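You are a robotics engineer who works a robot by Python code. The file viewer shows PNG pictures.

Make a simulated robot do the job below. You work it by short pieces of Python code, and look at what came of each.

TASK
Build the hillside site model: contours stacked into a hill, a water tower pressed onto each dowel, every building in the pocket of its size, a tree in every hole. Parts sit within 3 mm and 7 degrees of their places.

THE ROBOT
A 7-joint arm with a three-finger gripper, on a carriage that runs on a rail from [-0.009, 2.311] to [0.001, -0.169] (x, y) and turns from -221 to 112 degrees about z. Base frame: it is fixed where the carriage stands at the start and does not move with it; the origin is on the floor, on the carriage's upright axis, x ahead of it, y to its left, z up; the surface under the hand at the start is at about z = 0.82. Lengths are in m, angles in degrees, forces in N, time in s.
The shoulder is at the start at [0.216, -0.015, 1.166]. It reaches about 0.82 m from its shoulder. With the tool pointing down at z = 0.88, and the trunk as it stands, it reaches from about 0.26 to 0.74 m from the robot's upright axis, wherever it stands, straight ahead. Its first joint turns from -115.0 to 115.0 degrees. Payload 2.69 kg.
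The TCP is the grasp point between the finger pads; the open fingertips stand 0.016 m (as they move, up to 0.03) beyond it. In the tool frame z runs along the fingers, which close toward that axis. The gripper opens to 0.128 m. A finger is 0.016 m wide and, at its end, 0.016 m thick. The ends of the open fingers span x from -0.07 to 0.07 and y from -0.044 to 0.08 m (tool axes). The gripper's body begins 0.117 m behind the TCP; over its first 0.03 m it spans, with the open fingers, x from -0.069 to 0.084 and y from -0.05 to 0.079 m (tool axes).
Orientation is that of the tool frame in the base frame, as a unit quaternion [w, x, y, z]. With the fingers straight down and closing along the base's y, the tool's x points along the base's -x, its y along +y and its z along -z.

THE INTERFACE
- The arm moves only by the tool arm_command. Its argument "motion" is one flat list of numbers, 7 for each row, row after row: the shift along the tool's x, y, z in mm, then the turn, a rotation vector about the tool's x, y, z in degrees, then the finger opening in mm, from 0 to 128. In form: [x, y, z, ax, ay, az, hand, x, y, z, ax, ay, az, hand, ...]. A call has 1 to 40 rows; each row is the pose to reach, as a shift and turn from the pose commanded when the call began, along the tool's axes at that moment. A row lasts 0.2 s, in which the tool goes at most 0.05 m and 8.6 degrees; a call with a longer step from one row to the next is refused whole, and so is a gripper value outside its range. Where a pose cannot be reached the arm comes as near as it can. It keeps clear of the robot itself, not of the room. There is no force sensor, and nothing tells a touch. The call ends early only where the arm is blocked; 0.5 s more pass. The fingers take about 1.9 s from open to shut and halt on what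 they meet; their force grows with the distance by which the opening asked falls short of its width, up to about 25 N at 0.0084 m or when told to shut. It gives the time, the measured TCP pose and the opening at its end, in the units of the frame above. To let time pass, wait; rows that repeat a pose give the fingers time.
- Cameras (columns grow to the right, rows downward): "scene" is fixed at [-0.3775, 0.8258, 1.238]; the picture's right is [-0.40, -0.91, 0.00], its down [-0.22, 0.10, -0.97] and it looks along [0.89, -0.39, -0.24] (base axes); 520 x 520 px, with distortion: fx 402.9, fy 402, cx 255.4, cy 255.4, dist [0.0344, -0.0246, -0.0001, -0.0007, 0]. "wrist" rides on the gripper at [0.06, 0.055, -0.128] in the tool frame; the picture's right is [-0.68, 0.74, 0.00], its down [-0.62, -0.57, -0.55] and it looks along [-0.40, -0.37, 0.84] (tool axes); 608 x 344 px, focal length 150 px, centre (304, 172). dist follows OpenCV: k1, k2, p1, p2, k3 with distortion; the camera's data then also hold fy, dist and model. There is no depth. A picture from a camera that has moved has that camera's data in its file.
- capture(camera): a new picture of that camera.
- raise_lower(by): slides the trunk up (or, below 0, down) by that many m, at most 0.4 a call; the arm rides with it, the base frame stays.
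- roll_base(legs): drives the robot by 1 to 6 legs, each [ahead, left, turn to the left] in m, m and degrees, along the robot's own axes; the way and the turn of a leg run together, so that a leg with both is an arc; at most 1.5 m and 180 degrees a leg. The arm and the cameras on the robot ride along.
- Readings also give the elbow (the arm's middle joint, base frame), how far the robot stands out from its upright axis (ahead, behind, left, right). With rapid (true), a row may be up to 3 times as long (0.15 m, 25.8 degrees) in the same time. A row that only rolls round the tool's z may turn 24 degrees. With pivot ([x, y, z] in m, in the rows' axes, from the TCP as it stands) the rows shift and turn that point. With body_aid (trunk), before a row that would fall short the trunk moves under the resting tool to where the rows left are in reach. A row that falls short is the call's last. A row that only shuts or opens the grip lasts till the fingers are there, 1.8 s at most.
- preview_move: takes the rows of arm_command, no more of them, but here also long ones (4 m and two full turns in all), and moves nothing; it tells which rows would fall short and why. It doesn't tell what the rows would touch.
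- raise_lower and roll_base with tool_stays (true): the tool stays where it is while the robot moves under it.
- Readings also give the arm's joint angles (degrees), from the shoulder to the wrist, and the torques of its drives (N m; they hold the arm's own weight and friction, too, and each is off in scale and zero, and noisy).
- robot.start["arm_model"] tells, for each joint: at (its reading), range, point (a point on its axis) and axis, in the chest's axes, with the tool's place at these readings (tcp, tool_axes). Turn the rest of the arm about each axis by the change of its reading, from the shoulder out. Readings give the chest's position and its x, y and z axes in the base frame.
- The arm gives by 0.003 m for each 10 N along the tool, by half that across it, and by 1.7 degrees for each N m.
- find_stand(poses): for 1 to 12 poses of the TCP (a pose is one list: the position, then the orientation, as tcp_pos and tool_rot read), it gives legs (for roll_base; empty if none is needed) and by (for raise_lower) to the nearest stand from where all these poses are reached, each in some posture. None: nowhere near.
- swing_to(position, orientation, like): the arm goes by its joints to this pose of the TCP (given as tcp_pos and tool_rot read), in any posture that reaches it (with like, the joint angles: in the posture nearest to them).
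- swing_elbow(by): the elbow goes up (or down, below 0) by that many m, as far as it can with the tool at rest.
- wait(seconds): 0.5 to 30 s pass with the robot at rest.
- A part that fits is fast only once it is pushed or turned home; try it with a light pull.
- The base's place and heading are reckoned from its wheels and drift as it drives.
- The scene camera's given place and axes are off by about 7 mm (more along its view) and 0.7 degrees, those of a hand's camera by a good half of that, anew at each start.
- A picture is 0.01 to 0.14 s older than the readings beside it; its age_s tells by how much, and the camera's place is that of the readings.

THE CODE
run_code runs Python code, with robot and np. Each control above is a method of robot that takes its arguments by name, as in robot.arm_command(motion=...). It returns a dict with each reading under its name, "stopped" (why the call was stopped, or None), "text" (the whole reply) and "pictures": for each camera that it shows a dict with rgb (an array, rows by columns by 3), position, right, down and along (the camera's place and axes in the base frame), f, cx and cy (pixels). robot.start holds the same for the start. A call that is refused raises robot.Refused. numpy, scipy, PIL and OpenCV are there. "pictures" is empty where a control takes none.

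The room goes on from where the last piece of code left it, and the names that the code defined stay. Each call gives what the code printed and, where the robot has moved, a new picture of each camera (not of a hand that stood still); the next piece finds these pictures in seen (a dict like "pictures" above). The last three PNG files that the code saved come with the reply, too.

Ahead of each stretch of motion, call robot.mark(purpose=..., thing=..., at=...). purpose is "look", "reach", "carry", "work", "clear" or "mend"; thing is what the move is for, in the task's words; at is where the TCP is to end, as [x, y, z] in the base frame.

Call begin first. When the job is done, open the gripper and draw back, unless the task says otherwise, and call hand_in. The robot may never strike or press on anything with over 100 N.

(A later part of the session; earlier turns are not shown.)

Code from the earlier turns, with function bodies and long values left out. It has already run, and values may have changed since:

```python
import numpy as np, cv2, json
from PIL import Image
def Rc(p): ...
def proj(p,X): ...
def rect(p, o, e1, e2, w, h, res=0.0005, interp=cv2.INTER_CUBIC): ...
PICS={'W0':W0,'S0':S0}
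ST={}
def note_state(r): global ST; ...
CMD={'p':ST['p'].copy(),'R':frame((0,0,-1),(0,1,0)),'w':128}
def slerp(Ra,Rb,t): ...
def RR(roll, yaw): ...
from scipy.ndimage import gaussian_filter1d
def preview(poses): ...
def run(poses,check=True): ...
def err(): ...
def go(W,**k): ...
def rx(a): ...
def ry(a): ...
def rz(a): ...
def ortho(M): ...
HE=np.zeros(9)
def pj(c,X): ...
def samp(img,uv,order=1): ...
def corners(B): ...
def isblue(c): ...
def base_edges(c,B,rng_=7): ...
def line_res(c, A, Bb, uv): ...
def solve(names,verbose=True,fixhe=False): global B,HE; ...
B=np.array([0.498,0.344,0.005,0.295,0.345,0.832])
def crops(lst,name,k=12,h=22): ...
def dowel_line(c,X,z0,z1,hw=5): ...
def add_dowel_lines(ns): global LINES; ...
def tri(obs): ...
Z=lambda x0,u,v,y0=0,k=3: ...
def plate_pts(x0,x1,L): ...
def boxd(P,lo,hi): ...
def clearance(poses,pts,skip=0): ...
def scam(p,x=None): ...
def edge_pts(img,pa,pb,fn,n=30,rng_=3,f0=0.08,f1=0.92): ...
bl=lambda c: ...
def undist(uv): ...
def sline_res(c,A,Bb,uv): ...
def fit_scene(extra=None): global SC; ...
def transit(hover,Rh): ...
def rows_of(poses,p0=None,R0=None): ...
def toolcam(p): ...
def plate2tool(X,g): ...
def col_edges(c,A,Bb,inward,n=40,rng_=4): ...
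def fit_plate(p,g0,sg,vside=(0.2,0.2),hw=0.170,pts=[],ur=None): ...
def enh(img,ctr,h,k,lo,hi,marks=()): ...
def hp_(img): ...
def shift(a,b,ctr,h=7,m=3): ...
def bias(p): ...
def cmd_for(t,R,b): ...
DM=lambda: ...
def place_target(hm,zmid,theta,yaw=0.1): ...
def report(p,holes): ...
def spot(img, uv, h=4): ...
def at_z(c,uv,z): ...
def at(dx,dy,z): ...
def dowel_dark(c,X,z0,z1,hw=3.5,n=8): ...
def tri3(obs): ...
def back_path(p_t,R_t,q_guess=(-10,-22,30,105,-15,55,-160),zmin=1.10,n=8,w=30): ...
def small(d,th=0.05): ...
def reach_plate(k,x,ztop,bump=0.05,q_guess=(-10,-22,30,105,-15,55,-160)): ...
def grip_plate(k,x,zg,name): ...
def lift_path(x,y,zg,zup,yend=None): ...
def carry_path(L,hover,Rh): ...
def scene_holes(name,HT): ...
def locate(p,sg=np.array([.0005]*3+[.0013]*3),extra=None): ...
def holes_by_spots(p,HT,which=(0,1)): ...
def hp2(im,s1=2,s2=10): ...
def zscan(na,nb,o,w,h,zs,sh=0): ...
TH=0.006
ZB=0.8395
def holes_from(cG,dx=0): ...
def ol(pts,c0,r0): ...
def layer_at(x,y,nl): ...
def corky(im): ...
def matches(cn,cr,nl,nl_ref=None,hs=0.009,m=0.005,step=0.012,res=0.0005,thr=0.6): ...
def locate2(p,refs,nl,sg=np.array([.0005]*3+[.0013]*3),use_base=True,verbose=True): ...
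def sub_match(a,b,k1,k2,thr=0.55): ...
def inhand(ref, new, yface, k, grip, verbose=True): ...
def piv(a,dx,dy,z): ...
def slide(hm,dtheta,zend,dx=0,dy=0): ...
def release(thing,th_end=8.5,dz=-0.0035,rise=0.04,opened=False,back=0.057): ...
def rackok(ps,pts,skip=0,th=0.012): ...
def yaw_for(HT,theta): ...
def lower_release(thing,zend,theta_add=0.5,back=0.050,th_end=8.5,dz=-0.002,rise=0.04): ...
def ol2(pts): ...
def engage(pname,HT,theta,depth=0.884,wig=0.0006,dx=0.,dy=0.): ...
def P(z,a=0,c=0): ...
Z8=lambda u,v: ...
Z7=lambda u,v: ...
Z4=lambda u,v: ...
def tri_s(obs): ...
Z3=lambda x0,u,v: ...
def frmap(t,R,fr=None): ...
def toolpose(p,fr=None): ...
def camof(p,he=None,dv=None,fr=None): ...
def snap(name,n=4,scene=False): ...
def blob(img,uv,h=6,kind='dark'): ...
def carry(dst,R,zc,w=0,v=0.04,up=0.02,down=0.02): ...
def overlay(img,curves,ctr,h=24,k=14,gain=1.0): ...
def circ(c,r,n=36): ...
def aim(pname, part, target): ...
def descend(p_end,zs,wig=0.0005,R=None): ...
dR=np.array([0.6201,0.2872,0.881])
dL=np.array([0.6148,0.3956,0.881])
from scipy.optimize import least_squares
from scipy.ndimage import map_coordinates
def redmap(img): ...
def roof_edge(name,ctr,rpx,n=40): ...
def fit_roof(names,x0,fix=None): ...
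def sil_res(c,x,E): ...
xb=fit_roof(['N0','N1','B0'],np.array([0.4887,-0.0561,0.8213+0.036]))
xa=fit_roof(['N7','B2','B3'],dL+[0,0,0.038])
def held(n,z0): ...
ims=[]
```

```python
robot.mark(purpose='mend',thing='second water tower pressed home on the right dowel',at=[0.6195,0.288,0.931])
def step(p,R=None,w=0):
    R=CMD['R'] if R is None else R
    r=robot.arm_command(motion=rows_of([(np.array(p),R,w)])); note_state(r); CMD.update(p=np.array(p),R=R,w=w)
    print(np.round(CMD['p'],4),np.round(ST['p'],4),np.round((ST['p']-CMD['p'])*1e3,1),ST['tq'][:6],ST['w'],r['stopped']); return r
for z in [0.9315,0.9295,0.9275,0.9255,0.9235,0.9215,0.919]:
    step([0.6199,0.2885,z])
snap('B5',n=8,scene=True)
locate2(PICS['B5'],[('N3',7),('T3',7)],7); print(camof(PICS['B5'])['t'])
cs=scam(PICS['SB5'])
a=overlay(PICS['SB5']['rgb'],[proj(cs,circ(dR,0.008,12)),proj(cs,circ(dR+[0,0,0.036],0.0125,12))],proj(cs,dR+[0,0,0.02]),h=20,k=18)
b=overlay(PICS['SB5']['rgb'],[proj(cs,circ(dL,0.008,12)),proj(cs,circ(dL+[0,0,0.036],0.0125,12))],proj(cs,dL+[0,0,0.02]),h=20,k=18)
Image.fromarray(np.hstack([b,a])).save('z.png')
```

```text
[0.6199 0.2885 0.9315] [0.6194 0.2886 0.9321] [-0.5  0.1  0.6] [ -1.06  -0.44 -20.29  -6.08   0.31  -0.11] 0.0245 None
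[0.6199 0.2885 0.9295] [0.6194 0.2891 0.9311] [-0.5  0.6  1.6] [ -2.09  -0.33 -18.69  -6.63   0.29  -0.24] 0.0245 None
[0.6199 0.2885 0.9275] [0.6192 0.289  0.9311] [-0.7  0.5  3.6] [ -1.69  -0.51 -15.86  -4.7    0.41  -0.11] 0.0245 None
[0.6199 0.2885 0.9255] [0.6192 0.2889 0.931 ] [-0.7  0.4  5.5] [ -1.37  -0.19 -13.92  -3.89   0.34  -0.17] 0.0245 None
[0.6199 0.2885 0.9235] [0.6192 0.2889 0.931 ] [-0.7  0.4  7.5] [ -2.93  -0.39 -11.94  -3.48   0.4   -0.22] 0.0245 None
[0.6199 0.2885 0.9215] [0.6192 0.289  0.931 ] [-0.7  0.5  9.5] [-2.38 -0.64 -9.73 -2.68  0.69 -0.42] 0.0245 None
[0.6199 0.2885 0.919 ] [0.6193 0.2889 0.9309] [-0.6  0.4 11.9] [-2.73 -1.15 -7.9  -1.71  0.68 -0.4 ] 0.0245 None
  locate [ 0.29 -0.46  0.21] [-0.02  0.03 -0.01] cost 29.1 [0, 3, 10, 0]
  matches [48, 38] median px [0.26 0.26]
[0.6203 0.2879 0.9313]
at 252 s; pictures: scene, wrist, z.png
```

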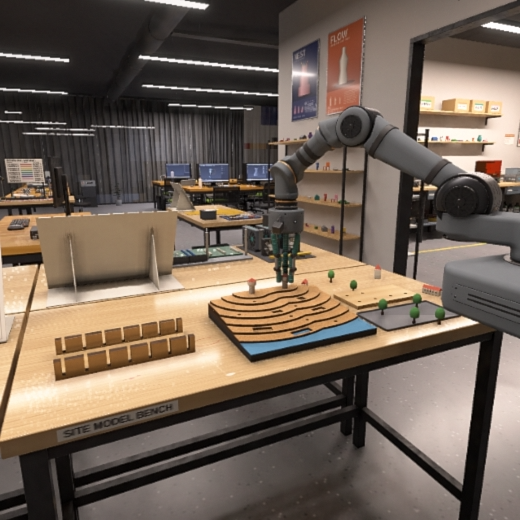

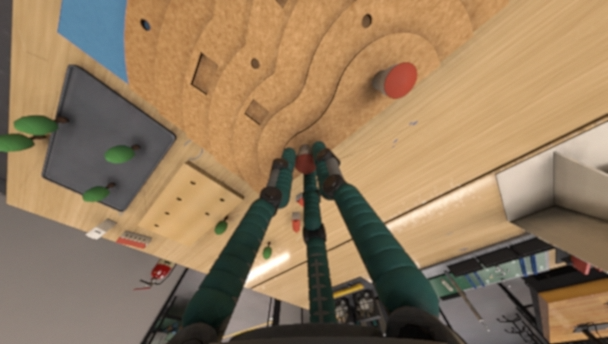

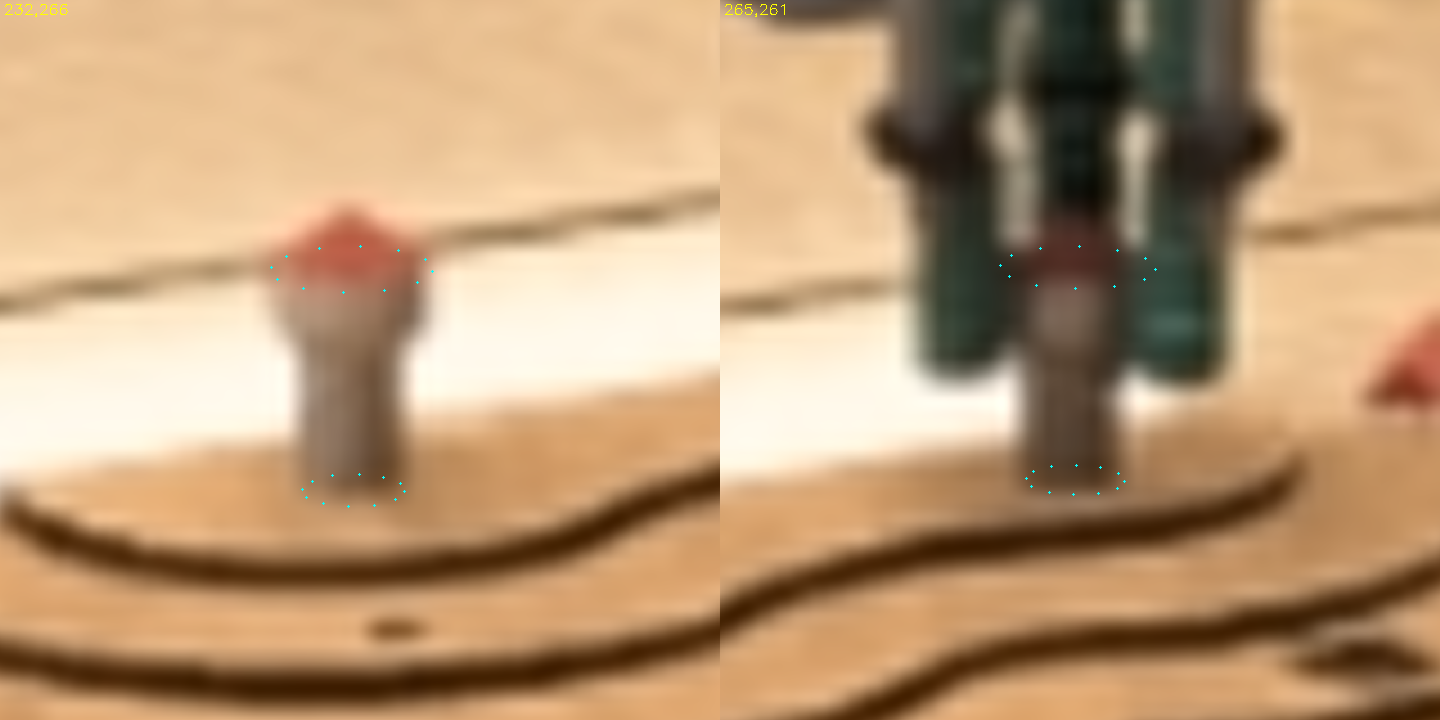

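```python
xa=fit_roof(['N7','B2','B3','B5'],dL+[0,0,0.038]); print('A rim above cork',xa[2]-0.8813)
ims=[]
for n in ['N7','B2','B5']:
    c=camof(PICS[n]); ax=np.array([xa[0],xa[1],0.8813])
    ims.append(overlay(PICS[n]['rgb'],[pj(c,circ(ax,0.008,24)),pj(c,circ(xa[:3],xa[3],24))],pj(c,ax+[0,0,0.012])[0],h=22,k=11,gain=1.5))
ims2=[]
for n,ax in [('N0',[0.49,-0.0565,0.8213]),('N1',[0.49,-0.0565,0.8213]),('N7',[0.49,-0.0565,0.8213])]:
    c=camof(PICS[n]); ax=np.array(ax)
    ims2.append(overlay(PICS[n]['rgb'],[pj(c,circ(ax,0.008,24)),pj(c,circ(ax+[0,0,0.0359],0.0125,24))],pj(c,ax+[0,0,0.012])[0],h=22,k=11,gain=1.5))
Image.fromarray(np.vstack([np.hstack(ims),np.hstack(ims2)])).save('z.png')
# scene: vertical profile through tower A and the contour edges
cs=scam(PICS['SB5']); I=PICS['SB5']['rgb'].astype(float)
for nm,d in [('A',dL),('B',dR)]:
    v=cs['position']-d; v[2]=0; v/=np.linalg.norm(v); uv=proj(cs,d+v*0.008); print(nm,uv)
    u=int(round(uv[0]))
    for y in range(int(uv[1])-4,int(uv[1])+9): print(y,np.round(I[y,u-1:u+2].mean(0)))
    for k in (7,6):
        s=0.008
        while layer_at(*(d+v*s)[:2])>=k and s<0.1: s+=0.0002
        P=d+v*s; P[2]=0.8395+0.006*k-0.003; print(k,s,proj(cs,P))
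```

```text
[614.77 395.   920.06  12.6    9.  ] [('N7', 40, 0.14), ('B2', 40, 0.09), ('B3', 40, 0.12), ('B5', 40, 0.17)]
A rim above cork 0.03876169498844806
A [251.6277 294.1233]
290 [120.  94.  72.]
291 [117.  91.  69.]
292 [113.  85.  61.]
293 [126.  91.  60.]
294 [176. 134.  94.]
295 [205. 158. 113.]
296 [206. 160. 118.]
297 [134.  96.  60.]
298 [83. 46. 12.]
299 [175. 133.  93.]
300 [218. 169. 123.]
301 [196. 146.  97.]
302 [217. 170. 126.]
Traceback (most recent call last):
  File "code109", line 19, in <module>
    while layer_at(*(d+v*s)[:2])>=k and s<0.1: s+=0.0002
          ~~~~~~~~^^^^^^^^^^^^^^
TypeError: layer_at() missing 1 required positional argument: 'nl'
at 252 s; pictures: z.png
```

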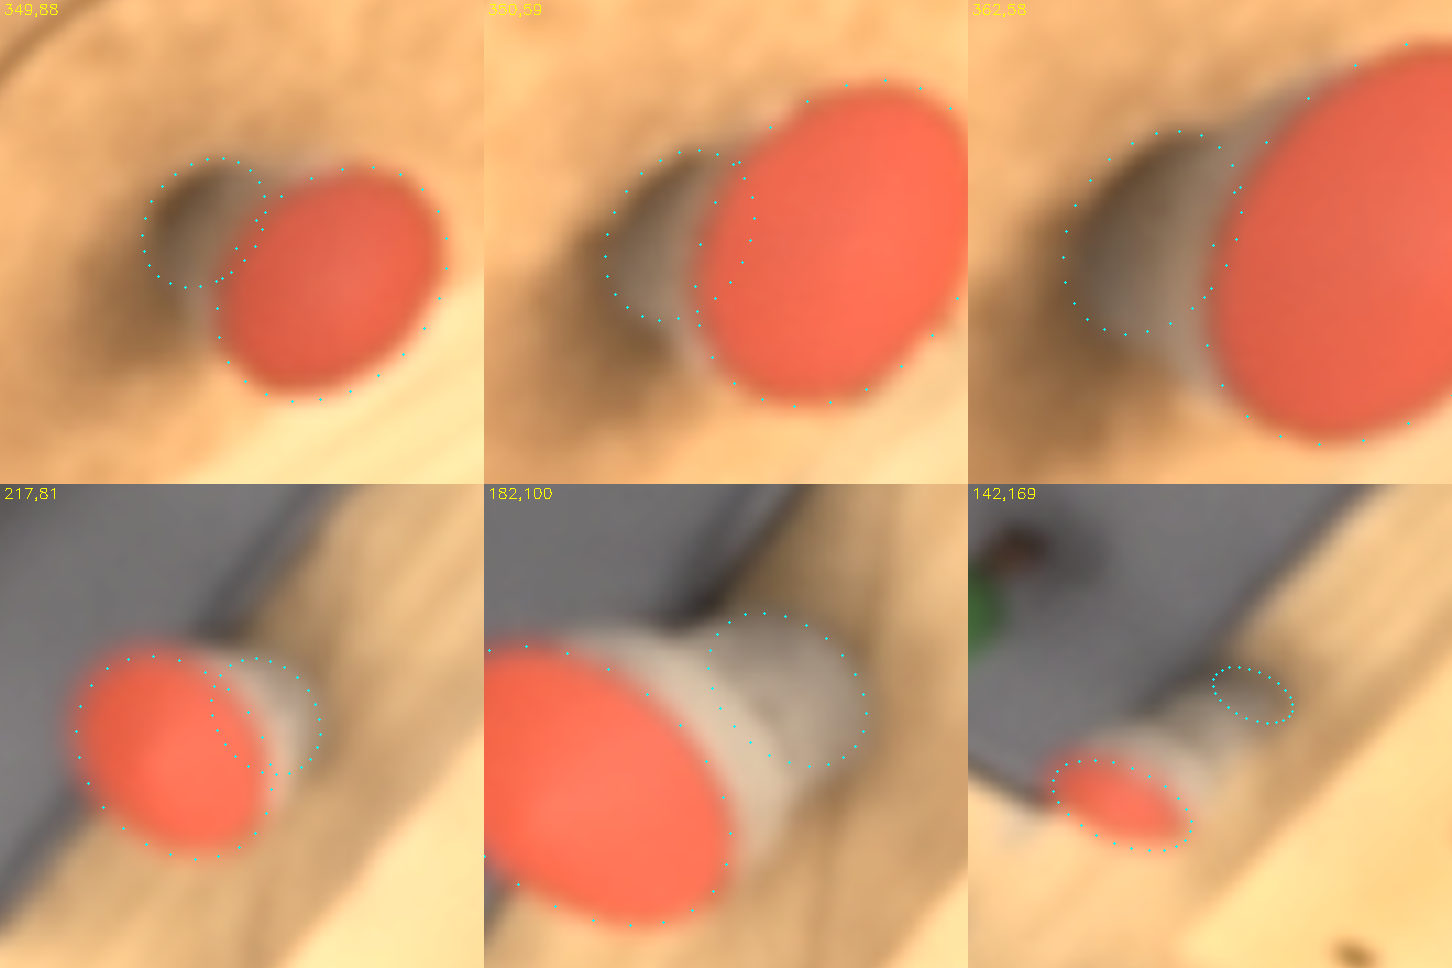

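```python
cs=scam(PICS['SB5']); I=PICS['SB5']['rgb'].astype(float)
for nm,d in [('A',dL),('B',dR)]:
    v=cs['position']-d; v[2]=0; v/=np.linalg.norm(v); uv=proj(cs,d+v*0.008); print(nm,uv)
    u=int(round(uv[0]))
    print([(y,int(I[y,u-1:u+2,0].mean())) for y in range(int(uv[1])-3,int(uv[1])+13)])
    for k in (7,6):
        S=np.arange(0.008,0.12,0.0002); P=d+v*S[:,None]; L=np.array([layer_at(p[0],p[1],7) for p in P]).ravel()
        i=np.argmax(L<k); Q=P[i].copy(); Q[2]=0.8395+0.006*k-0.003; print(k,S[i],proj(cs,Q))
```

```text
A [251.6277 294.1233]
[(291, 117), (292, 113), (293, 125), (294, 176), (295, 205), (296, 205), (297, 134), (298, 82), (299, 175), (300, 218), (301, 196), (302, 217), (303, 150), (304, 63), (305, 108), (306, 219)]
7 0.029800000000000056 [251.6568 297.5333]
6 0.06700000000000016 [251.714  304.2769]
B [284.7005 288.4721]
[(285, 83), (286, 82), (287, 78), (288, 101), (289, 150), (290, 90), (291, 66), (292, 152), (293, 202), (294, 210), (295, 207), (296, 113), (297, 83), (298, 173), (299, 220), (300, 224)]
7 0.02300000000000004 [284.6751 290.8944]
6 0.058200000000000134 [284.6127 296.8615]
at 252 s; pictures: none, as the robot has not moved
```

```python
names=['N3','N4','N5','N6','N7','B2','B3','B5','T3','T2']
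print(ZB,TH,[ (n,PICS[n].get('stand')) for n in names])
PAIRS=[]
for a,b in [('N7','N3'),('B2','N3'),('B3','N3'),('B5','N3'),('N4','N3'),('N6','N3'),('N5','N3'),('T3','N3'),('T2','N3'),('N7','T3'),('B2','T3'),('N6','N7'),('B5','N7'),('B2','N7'),('B5','N4'),('T2','N7')]:
    ca,cb=camof(PICS[a]),camof(PICS[b]); M=matches(ca,cb,7,7,hs=0.007,step=0.007)
    if len(M)==0: continue
    k=np.round((M[:,2]-ZB-0.0003)/TH).astype(int)
    PAIRS.append((a,b,pj(cb,M[:,:3]),M[:,3:],k)); print(a,b,len(M),np.bincount(k,minlength=8)[1:])
```

```text
0.8395 0.006 [('N3', 2), ('N4', 2), ('N5', 2), ('N6', 2), ('N7', 2), ('B2', 2), ('B3', 2), ('B5', 2), ('T3', None), ('T2', None)]
N7 N3 381 [31 44 57 72 73 77 27]
B2 N3 297 [20 34 44 63 44 80 12]
B3 N3 267 [16 31 42 58 37 67 16]
B5 N3 248 [16 28 40 57 35 60 12]
N4 N3 437 [ 33  53  73 104  76  91   7]
N6 N3 434 [ 33  53  72 104  78  90   4]
N5 N3 435 [ 33  53  72 104  77  90   6]
T3 N3 409 [ 33  56  76 102  72  70   0]
T2 N3 211 [ 6 24 32 43 44 42 20]
N7 T3 316 [30 40 51 67 70 58  0]
B2 T3 242 [17 29 39 59 39 59  0]
N6 N7 353 [30 44 54 72 73 73  7]
B5 N7 271 [16 28 41 55 34 57 40]
B2 N7 326 [20 34 47 60 42 73 50]
B5 N4 239 [16 28 39 56 35 60  5]
T2 N7 158 [ 5 12 15 20 45 44 17]
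at 252 s; pictures: none, as the robot has not moved
```

```python
C4=corners(B)
def bundle(names,pairs,free_he=False,free_z=True,sg=np.array([.0008]*3+[.002]*3),verbose=True,z0=None):
    BE={n:base_edges(camof(PICS[n]),B,5) for n in names}
    x0=np.concatenate([np.zeros(8),np.zeros(9)]+[PICS[n].get('dv',np.zeros(6)) for n in names])
    def unpack(x):
        he=HE+x[8:17]*np.array([1,1,1,1,1,1,100,100,100])*(1 if free_he else 0)
        return ZB+0.0003+TH*np.arange(8)+x[:8]*(1 if free_z else 0),{n:camof(PICS[n],he=he,dv=x[17+6*i:23+6*i]) for i,n in enumerate(names)},he
    def res(x):
        Z,cs,he=unpack(x); out=[x[:8]/0.005,x[8:17]/np.array([.001]*3+[.003]*3+[.005,.005,.003]),(x[17:].reshape(-1,6)/sg).ravel()]
        for a,b,ub,ua,k in pairs:
            cb=cs[b]; d=np.c_[(ub[:,0]-cb['cx'])/cb['f'],(ub[:,1]-cb['cy'])/cb['f'],np.ones(len(ub))]@Rc(cb)
            X=cb['position']+d*((Z[k]-cb['position'][2])/d[:,2])[:,None]
            r=((pj(cs[a],X)-ua)/0.2).ravel(); out.append(np.sign(r)*np.sqrt(np.log1p(r*r))*0.35)
        for n in names:
            o=BE[n]
            for k in range(4):
                if len(o) and (o[:,0]==k).sum()>2:
                    m=o[:,0]==k; r=line_res(cs[n],C4[k],C4[(k+1)%4],o[m,1:])/0.3
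                    out.append(np.sign(r)*np.sqrt(2*(np.sqrt(1+r*r)-1))*np.sqrt(4/m.sum()))
        return np.concatenate(out)
    s=least_squares(res,x0,x_scale=1e-3,max_nfev=40); Z,cs,he=unpack(s.x)
    if verbose:
        print('cost',2*s.cost,'Z',np.round(Z[1:]*1e3,2),'he',np.round(he-HE,4))
        for i,n in enumerate(names): print(n,np.round(s.x[17+6*i:20+6*i]*1e3,2),np.round(np.degrees(s.x[20+6*i:23+6*i]),2),np.round(cs[n]['t'],4))
    return s.x,Z,cs,he
o1=bundle(names,PAIRS); o2=bundle(names,PAIRS,free_he=True)
```

```text
cost 741.754191327163 Z [845.82 851.73 857.79 863.8  869.76 875.81 881.78] he [0. 0. 0. 0. 0. 0. 0. 0. 0.]
N3 [ 0.36 -0.    0.35] [-0.07 -0.02  0.07] [0.6154 0.394  0.9656]
N4 [0.89 0.06 0.2 ] [-0.08 -0.12 -0.06] [0.6141 0.396  0.9323]
N5 [0.3  0.05 0.32] [-0.04 -0.01  0.07] [0.6143 0.3953 0.9276]
N6 [0.37 0.1  0.28] [-0.04  0.03  0.11] [0.6142 0.3953 0.9276]
N7 [-0.13 -0.68 -0.16] [ 0.1  -0.1   0.02] [0.5856 0.2982 0.9856]
B2 [-0.04 -0.02 -0.39] [-0.03 -0.04 -0.04] [0.6178 0.288  0.9641]
B3 [ 1.21  0.15 -0.84] [-0.06 -0.06 -0.03] [0.6201 0.2872 0.9451]
B5 [-0.39 -0.55 -0.41] [-0.03  0.03  0.05] [0.6196 0.2878 0.9307]
T3 [-0.67 -0.1  -0.31] [ 0.01  0.04 -0.25] [0.5915 0.4949 1.045 ]
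T2 [ 0.26  0.66 -0.08] [ 0.08  0.14 -0.13] [0.6178 0.3426 0.9102]
cost 735.6912571397357 Z [845.7  851.6  857.64 863.65 869.58 875.63 881.57] he [-0.0002  0.      0.0002  0.0019  0.0008  0.0001  0.0116  0.2955 -0.0909]
N3 [0.3  0.06 0.38] [-0.03  0.01  0.08] [0.6153 0.394  0.9656]
N4 [0.8  0.12 0.19] [-0.04 -0.09 -0.04] [0.614  0.3961 0.9323]
N5 [0.21 0.12 0.32] [-0.    0.03  0.08] [0.6142 0.3954 0.9276]
N6 [0.28 0.16 0.27] [0.   0.06 0.12] [0.6141 0.3954 0.9276]
N7 [-0.3  -0.6   0.05] [ 0.12 -0.1   0.03] [0.5854 0.2983 0.9858]
B2 [-0.23  0.07 -0.16] [-0.01 -0.04 -0.02] [0.6176 0.288  0.9644]
B3 [ 1.01  0.24 -0.64] [-0.04 -0.06 -0.01] [0.6199 0.2873 0.9453]
B5 [-0.59 -0.47 -0.22] [0.   0.03 0.06] [0.6194 0.2878 0.9309]
T3 [-0.58 -0.08 -0.29] [ 0.06  0.07 -0.23] [0.5916 0.4949 1.045 ]
T2 [ 0.38  0.75 -0.01] [ 0.08  0.1  -0.09] [0.618  0.3427 0.9103]
at 252 s; pictures: none, as the robot has not moved
```

```python
for i,n in enumerate(names): PICS[n]['dv']=o1[0][17+6*i:23+6*i].copy()
xa=fit_roof(['N7','B2','B3','B5'],dL+[0,0,0.038])
robot.mark(purpose='work',thing='second water tower (light pull)',at=[0.6193,0.289,0.931])
for z in [0.928,0.9317]:
    step([0.6197,0.2887,z])
```

```text
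[614.42 395.26 918.79  12.65   9.  ] [('N7', 40, 0.14), ('B2', 40, 0.08), ('B3', 40, 0.12), ('B5', 40, 0.11)]
[0.6197 0.2887 0.928 ] [0.6196 0.2891 0.9309] [-0.1  0.4  2.9] [ -2.72  -0.56 -15.72  -5.6    0.32  -0.34] 0.0245 None
[0.6197 0.2887 0.9317] [0.6195 0.2892 0.9312] [-0.2  0.5 -0.5] [ -3.03  -1.35 -20.59  -6.46   0.5   -0.07] 0.0245 None
at 253 s; pictures: scene, wrist
```

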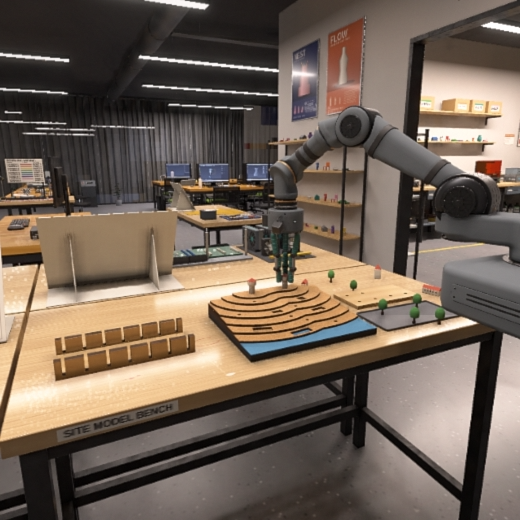

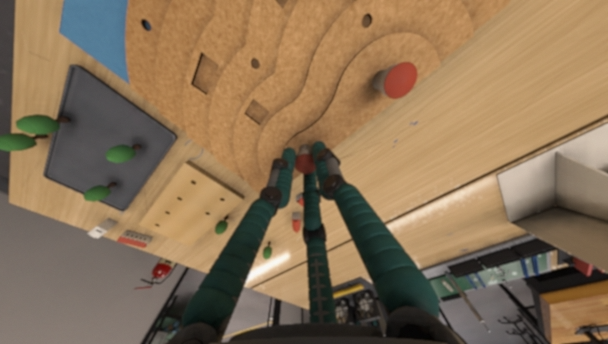

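```python
step([0.6197,0.2887,0.9327]); print(ST['chest'])
```

```text
[0.6197 0.2887 0.9327] [0.619  0.2888 0.9333] [-0.7  0.1  0.6] [ -2.7   -1.08 -20.11  -7.26   0.64  -0.06] 0.0245 None
[-0.0003  0.0468  1.1606]
at 253 s; pictures: scene, wrist
```

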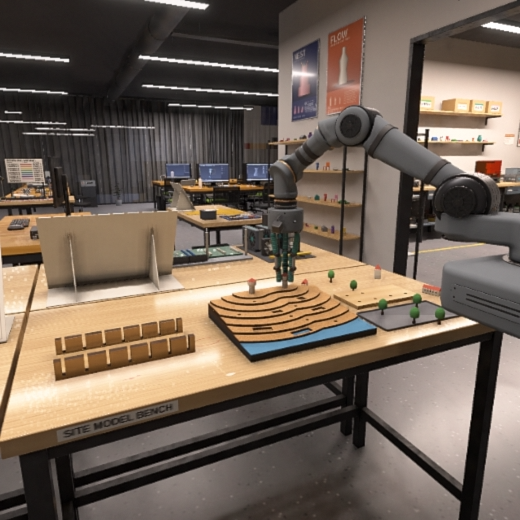

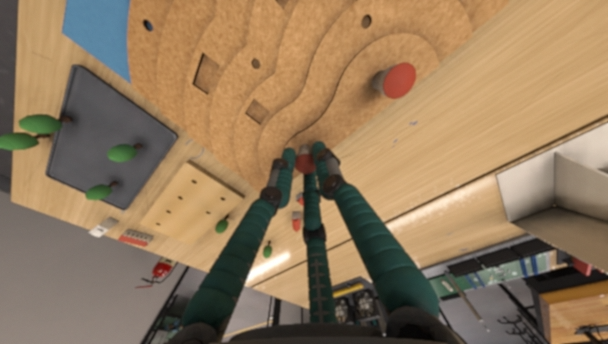

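```python
snap('B6',n=6,scene=True)
def locate3(n,refs,sg=np.array([.0008]*3+[.002]*3),verbose=True,hs=0.007,step_=0.008):
    p=PICS[n]; p['dv']=np.zeros(6)
    for it in range(2):
        Ms=[matches(camof(p),camof(PICS[r]),7,7,hs=hs,step=step_,m=0.005 if it==0 else 0.002) for r in refs]; M=np.vstack(Ms)
        if len(M)<5: print('few matches',len(M)); return
        def res(dv):
            r=((pj(camof(p,dv=dv),M[:,:3])-M[:,3:])/0.2).ravel()
            return np.r_[dv/sg,np.sign(r)*np.sqrt(np.log1p(r*r))*np.sqrt(min(0.3,40/len(M)))]
        s=least_squares(res,p['dv'],x_scale=1e-3); p['dv']=s.x
        if np.abs(s.x[:3]).max()<0.0015: break
    c=camof(p)
    if verbose: print('  loc',n,(s.x[:3]*1e3).round(2),np.degrees(s.x[3:]).round(2),[len(m) for m in Ms],np.median(np.abs(pj(c,M[:,:3])-M[:,3:]),0).round(2),'t',np.round(c['t'],4))
    return c
locate3('B6',['B5']); locate3('B4',['B5']); print(camof(PICS['B5'])['t'])
for n in ['B3','B4','B5','B6']: print(n,blob(PICS[n]['rgb'],(305,163),h=13,kind='red'))
```

```text
loc B6 [ 0.27 -0.4  -0.89] [-0.03 -0.06 -0.04] [253] [0.04 0.04] t [0.6198 0.2881 0.9324]
  loc B4 [-0.38 -0.51 -2.49] [ 0.04  0.03 -0.13] [251] [0.05 0.05] t [0.6198 0.2876 0.9336]
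[0.6196 0.2878 0.9307]
B3 [304.8094 163.3291]
B4 [304.6787 163.4153]
B5 [304.7539 163.5045]
B6 [304.6496 163.5401]
at 253 s; pictures: none, as the robot has not moved
```

```python
robot.mark(purpose='work',thing='second water tower pressed home on the right dowel',at=[0.6195,0.288,0.930])
for z in [0.922,0.917,0.914]:
    step([0.6197,0.2887,z]); print(ST['chest'])
snap('B7',n=6,scene=True)
locate3('B7',['B5']); print(blob(PICS['B7']['rgb'],(305,163),h=13,kind='red'))
```

```text
[0.6197 0.2887 0.922 ] [0.62   0.2886 0.9308] [ 0.3 -0.1  8.8] [ -3.45  -0.54 -11.53  -3.65   0.62  -0.27] 0.0245 None
[-0.0026  0.0452  1.1617]
[0.6197 0.2887 0.917 ] [0.62   0.2886 0.9308] [ 0.3 -0.1 13.8] [-2.7  -1.06 -6.62 -1.59  0.94 -0.46] 0.0245 None
[-0.0034  0.0452  1.1622]
[0.6197 0.2887 0.914 ] [0.6201 0.2885 0.9306] [ 0.4 -0.2 16.6] [-3.1  -1.17 -3.95 -0.16  0.91 -0.55] 0.0245 None
[-0.0043  0.0451  1.1619]
  loc B7 [-1.33 -0.82 -0.24] [-0.15  0.13 -0.01] [251] [0.04 0.03] t [0.6195 0.2876 0.9305]
[304.761  163.6014]
at 255 s; pictures: scene, wrist
```

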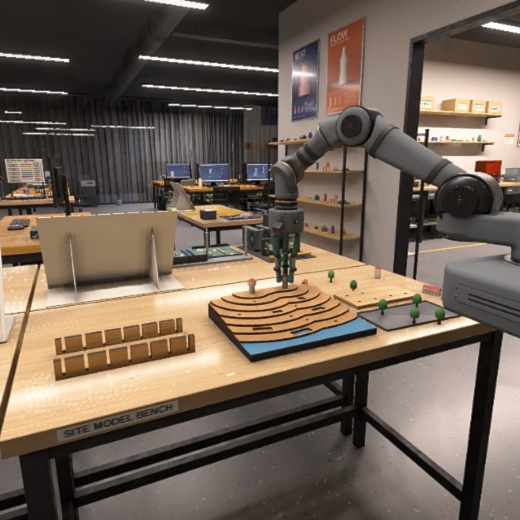

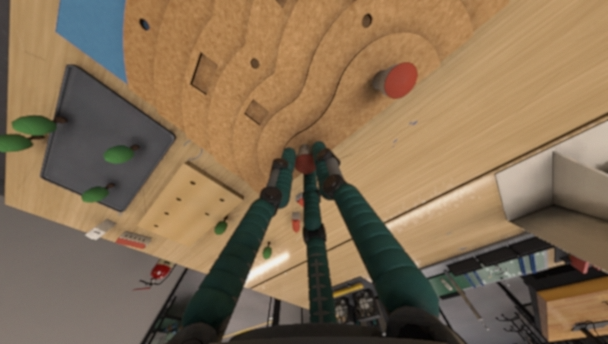

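```python
step([0.6197,0.2887,0.9255])
robot.mark(purpose='clear',thing='second water tower',at=[0.6197,0.2887,0.93])
step([0.6197,0.2887,0.9285],w=44)
snap('B8',n=6,scene=True); locate3('B8',['B5','N7'])
ZL=ZB+0.0003+TH*np.arange(8)
POCK={'long':(1,0.40,0.365),'flat':(2,0.44,0.447),'h2':(3,0.485,0.259),'h1':(4,0.501,0.374),'sq':(5,0.558,0.27)}
def top(n,ctr,z,h=0.04,res=0.00025):
    return rect(camof(PICS[n]),(ctr[0]+h,ctr[1]+h,z),(0,-1,0),(-1,0,0),2*h,2*h,res)
rows=[]
for n in ['N3','N6','N7','T3']:
    rows.append(np.hstack([top(n,v[1:],ZL[v[0]],0.036,0.00025) for v in POCK.values()]))
Image.fromarray(np.vstack(rows)).save('z.png')
```

```text
[0.6197 0.2887 0.9255] [0.6203 0.2887 0.9308] [0.6 0.  5.3] [ -2.97  -0.97 -14.24  -3.99   0.67   0.06] 0.0245 None
[0.6197 0.2887 0.9285] [0.619  0.289  0.9278] [-0.7  0.3 -0.7] [ -0.97   0.15 -19.17  -6.34  -0.17   0.17] 0.0443 None
  loc B8 [-0.15 -0.25 -0.03] [-0.07 -0.03 -0.07] [236, 201] [0.07 0.07] t [0.6193 0.2884 0.9279]
at 256 s; pictures: scene, wrist, z.png
```

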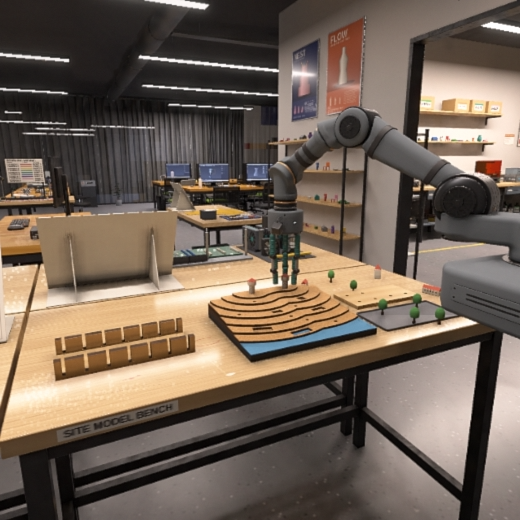

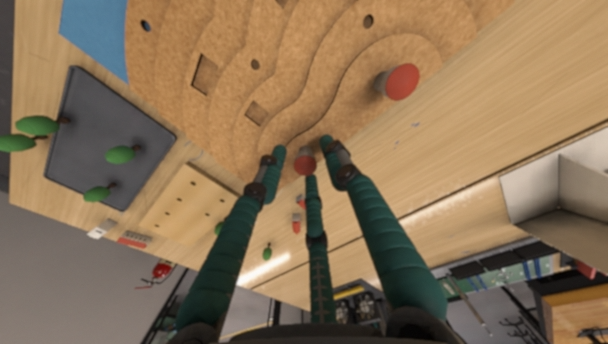

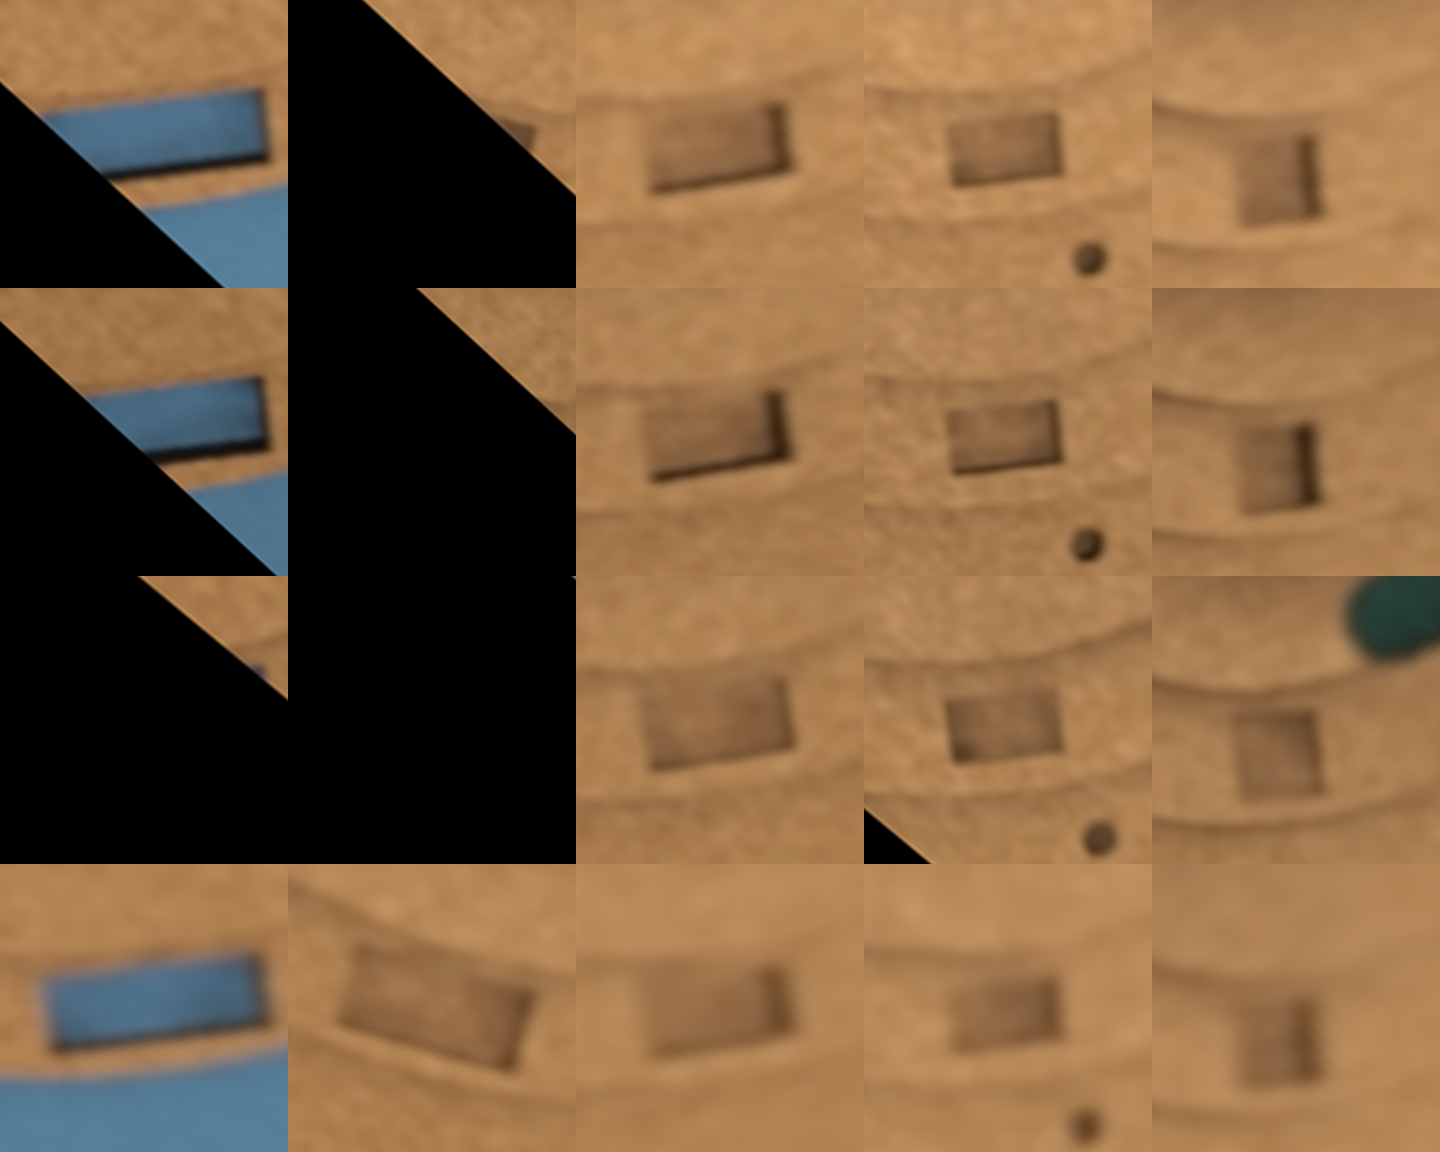

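```python
def sample(c,X):
    uv=pj(c,X.reshape(-1,3)); I=c['rgb'].astype(np.float32)
    ok=(uv[:,0]>1)&(uv[:,0]<606)&(uv[:,1]>1)&(uv[:,1]<342)
    v=np.stack([map_coordinates(I[...,k],[uv[:,1],uv[:,0]],order=3,mode='nearest') for k in range(3)],1); v[~ok]=np.nan
    return v.reshape(X.shape[:-1]+(3,))
def rcorners(r,z):
    cx,cy,a,L,W=r; e1=np.array([np.cos(np.radians(a)),np.sin(np.radians(a)),0]); e2=np.array([-e1[1],e1[0],0]); c=np.array([cx,cy,z])
    return np.array([c+e1*L/2*i+e2*W/2*j for i,j in [(1,1),(-1,1),(-1,-1),(1,-1)]])
def pocket_edges(n,r,z,rng=0.0025,nseg=3):
    c=camof(PICS[n]); C=rcorners(r,z); out=[]
    for k in range(4):
        A,Bq=C[k],C[(k+1)%4]; t=(Bq-A); ln=np.linalg.norm(t); t/=ln; nn=np.array([t[1],-t[0],0])
        S=np.arange(-rng,rng+1e-9,0.0001); U=np.linspace(0.003,ln-0.003,nseg*6)
        X=A+U[:,None,None]*t+S[None,:,None]*nn; v=sample(c,X)
        for s in range(nseg):
            pr=v[s*6:(s+1)*6].mean(0)
            if np.isnan(pr).any() or (pr[-1,0]<pr[-1,1]+10): continue
            g=np.gradient(gaussian_filter1d(pr[:,0],2)); i=np.argmax(g)
            if i<3 or i>len(S)-4: continue
            w=np.clip(g-0.6*g[i],0,None); w[np.abs(np.arange(len(S))-i)>12]=0
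            P=A+U[s*6:(s+1)*6].mean()*t+(w@S/w.sum())*nn; px=np.linalg.norm(pj(c,P+nn*0.001)-pj(c,P))
            out.append((k,P[0],P[1],px,g[i]))
    return np.array(out).reshape(-1,5)
def fit_pocket(names,r,z,verbose=True):
    r=np.array(r,float)
    for it in range(3):
        Es={n:pocket_edges(n,r,z,rng=0.003 if it==0 else 0.002) for n in names}; E=np.vstack(list(Es.values()))
        def dist(x,E):
            a=np.radians(x[2]); u=(E[:,1]-x[0])*np.cos(a)+(E[:,2]-x[1])*np.sin(a); v=-(E[:,1]-x[0])*np.sin(a)+(E[:,2]-x[1])*np.cos(a)
            return np.choose(E[:,0].astype(int),[v-x[4]/2,-u-x[3]/2,-v-x[4]/2,u-x[3]/2])*1e3
        r=least_squares(lambda x:dist(x,E)*E[:,3],r,x_scale=[1e-3,1e-3,1,1e-3,1e-3],loss='soft_l1',f_scale=0.2).x
    if verbose:
        print(np.round(r[:2],4),'yaw',round(r[2],1),'size',np.round(r[3:]*1e3,1))
        for n,e in Es.items():
            if len(e): d=dist(r,e); print('    ',n,[round(float(d[e[:,0]==k].mean()),2) if (e[:,0]==k).any() else None for k in range(4)])
    return r
PK={}
init={'long':(0.401,0.362,96.5,0.054,0.018),'flat':(0.440,0.446,76,0.045,0.021),'h2':(0.484,0.259,98,0.036,0.021),'h1':(0.4997,0.3748,96,0.028,0.017),'sq':(0.549,0.274,96,0.021,0.021)}
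for k,v in init.items():
    print(k); PK[k]=fit_pocket(['N3','N4','N6','N7','B2','B5','T3','T2'],v,ZL[POCK[k][0]])
ims=[]
for k,n in zip(PK,['T3','T3','N7','N6','N7']):
    c=camof(PICS[n]); C=rcorners(PK[k],ZL[POCK[k][0]]); L=np.vstack([np.linspace(C[i],C[(i+1)%4],10) for i in range(4)])
    ims.append(overlay(PICS[n]['rgb'],[pj(c,L)],pj(c,C.mean(0))[0],h=26,k=9))
ims.append(ims[0]*0); Image.fromarray(np.vstack([np.hstack(ims[:3]),np.hstack(ims[3:])])).save('z.png')
```

```text
long
[0.4013 0.3617] yaw 97.2 size [55.5 18.9]
     N3 [-0.13, 0.08, -0.0, None]
     N4 [0.07, 0.03, 0.04, None]
     N6 [0.05, -0.01, 0.09, None]
     T3 [0.21, -0.1, -0.33, -0.02]
     T2 [-0.95, -0.19, -0.98, 0.03]
flat
[0.4398 0.4462] yaw 74.3 size [46.4 21.5]
     T3 [0.24, 0.1, 0.32, -0.02]
     T2 [-1.03, -0.15, -0.66, -0.02]
h2
[0.4839 0.2599] yaw 99.8 size [37.1 18.2]
     N3 [0.11, -0.37, -0.09, -0.18]
     N4 [-0.14, -0.65, -0.51, -0.1]
     N6 [-0.18, -0.76, -0.14, -0.23]
     N7 [0.47, 0.36, 0.21, 0.1]
     B2 [0.13, 0.22, 0.26, 0.06]
     B5 [-0.11, 0.12, 0.03, 0.11]
     T3 [0.45, 0.35, -0.66, 0.24]
     T2 [-0.41, -0.11, 0.29, None]
h1
[0.4996 0.3749] yaw 96.6 size [28.4 16.5]
     N3 [-0.03, 0.13, 0.0, -0.02]
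     N4 [-0.02, -0.01, 0.02, -0.01]
     N6 [-0.09, -0.07, 0.01, 0.05]
     N7 [0.27, -0.03, -0.08, 0.07]
     B2 [None, 0.03, 0.1, None]
     T3 [0.49, 0.02, -0.38, -0.17]
     T2 [-0.79, -0.09, 0.14, -0.16]
sq
[0.5488 0.2747] yaw 96.4 size [21.3 21.8]
     N3 [0.01, -0.36, -0.15, 0.02]
     N4 [0.05, -0.62, -0.09, 0.1]
     N6 [-0.12, -0.75, -0.16, -0.23]
     N7 [-0.03, 0.33, 0.5, 0.25]
     B2 [0.19, 0.36, 0.0, -0.02]
     B5 [0.07, 0.13, 0.07, 0.11]
     T3 [-0.32, -0.16, -0.04, -0.47]
     T2 [-0.61, None, None, -1.12]
at 256 s; pictures: z.png
```

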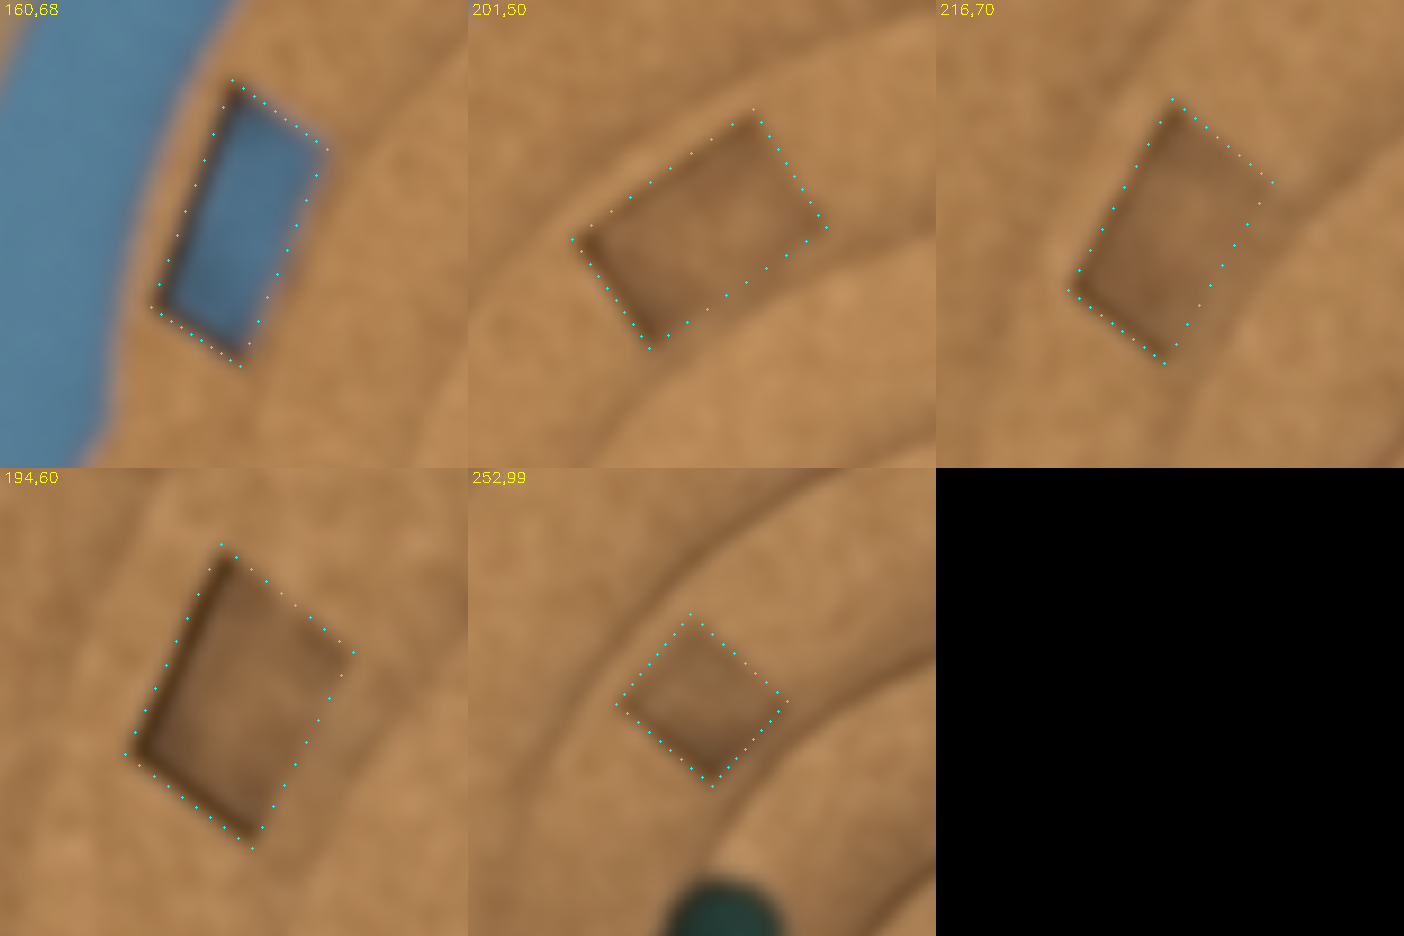

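```python
BL={'h1':(0.7185,0.194,0.835),'h2':(0.752,0.139,0.838),'sq':(0.742,-0.164,0.845),'long':(0.527,-0.198,0.835),'flat':(0.462,-0.201,0.835)}
def persp(c,X,half=0.04,n=240,gain=1.0):
    # virtual camera looking straight at X, z up
    X=np.array(X,float); a=X-c['position']; d=np.linalg.norm(a); a/=d; r=np.cross(a,[0,0,1.]); r/=np.linalg.norm(r); dn=np.cross(a,r)
    im=rect(c,X-r*half-dn*half,r,dn,2*half,2*half,2*half/n)
    return np.clip(im*float(gain),0,255).astype(np.uint8),(X,r,dn,half,n)
rows=[]
for k,X in BL.items():
    cand=[]
    for n,p in PICS.items():
        if n[0]=='S': continue
        c=camof(p); X=np.array(X); 
        if (X-c['position'])@c['along']<0.02: continue
        u=pj(c,X)[0]
        if not(8<u[0]<600 and 8<u[1]<336): continue
        I=p['rgb'][int(u[1])-3:int(u[1])+4,int(u[0])-3:int(u[0])+4].astype(int)
        if ((I[...,1]>I[...,0]+5)|(I.sum(2)<130)).mean()>0.3: continue
        sc=np.sqrt(abs(np.linalg.det(np.array([pj(c,X+e*0.001)[0]-u for e in persp(c,X,n=4)[1][1:3]]))))
        cand.append((sc,n))
    cand.sort(reverse=True); print(k,[(n,round(s,2)) for s,n in cand[:10]])
    ims=[]
    for s,n in cand[:6]:
        im=persp(camof(PICS[n]),X)[0].copy(); cv2.putText(im,n,(3,14),0,0.5,(255,255,0),1); ims.append(im)
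    while len(ims)<6: ims.append(ims[0]*0)
    rows.append(np.hstack(ims))
Image.fromarray(np.vstack(rows)).save('z.png')
```

```text
h1 [('N1', np.float64(1.18)), ('N2', np.float64(1.18)), ('V3', np.float64(0.95)), ('B1', np.float64(0.91)), ('N0', np.float64(0.77)), ('B0', np.float64(0.74)), ('T2', np.float64(0.7)), ('T1', np.float64(0.68)), ('T0', np.float64(0.61)), ('V2', np.float64(0.6))]
h2 [('N1', np.float64(0.91)), ('N2', np.float64(0.91)), ('B1', np.float64(0.76)), ('T2', np.float64(0.72)), ('T1', np.float64(0.7)), ('N0', np.float64(0.64)), ('B0', np.float64(0.63)), ('T0', np.float64(0.63)), ('V2', np.float64(0.6)), ('B8', np.float64(0.46))]
sq [('N1', np.float64(0.54)), ('N2', np.float64(0.54)), ('T2', np.float64(0.53)), ('T1', np.float64(0.51)), ('T0', np.float64(0.48)), ('N0', np.float64(0.41)), ('N4', np.float64(0.37)), ('N3', np.float64(0.34)), ('P5c', np.float64(0.33)), ('P5d', np.float64(0.33))]
long [('N1', np.float64(0.74)), ('N2', np.float64(0.74)), ('B1', np.float64(0.67)), ('N0', np.float64(0.53)), ('P5c', np.float64(0.52)), ('P5d', np.float64(0.52)), ('P5b', np.float64(0.51)), ('B7', np.float64(0.51)), ('B5', np.float64(0.51)), ('B8', np.float64(0.51))]
flat [('N1', np.float64(0.89)), ('N2', np.float64(0.89)), ('B1', np.float64(0.8)), ('B0', np.float64(0.66)), ('N0', np.float64(0.61)), ('B7', np.float64(0.58)), ('B5', np.float64(0.57)), ('B8', np.float64(0.57)), ('B4', np.float64(0.56)), ('B6', np.float64(0.56))]
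at 256 s; pictures: z.png
```

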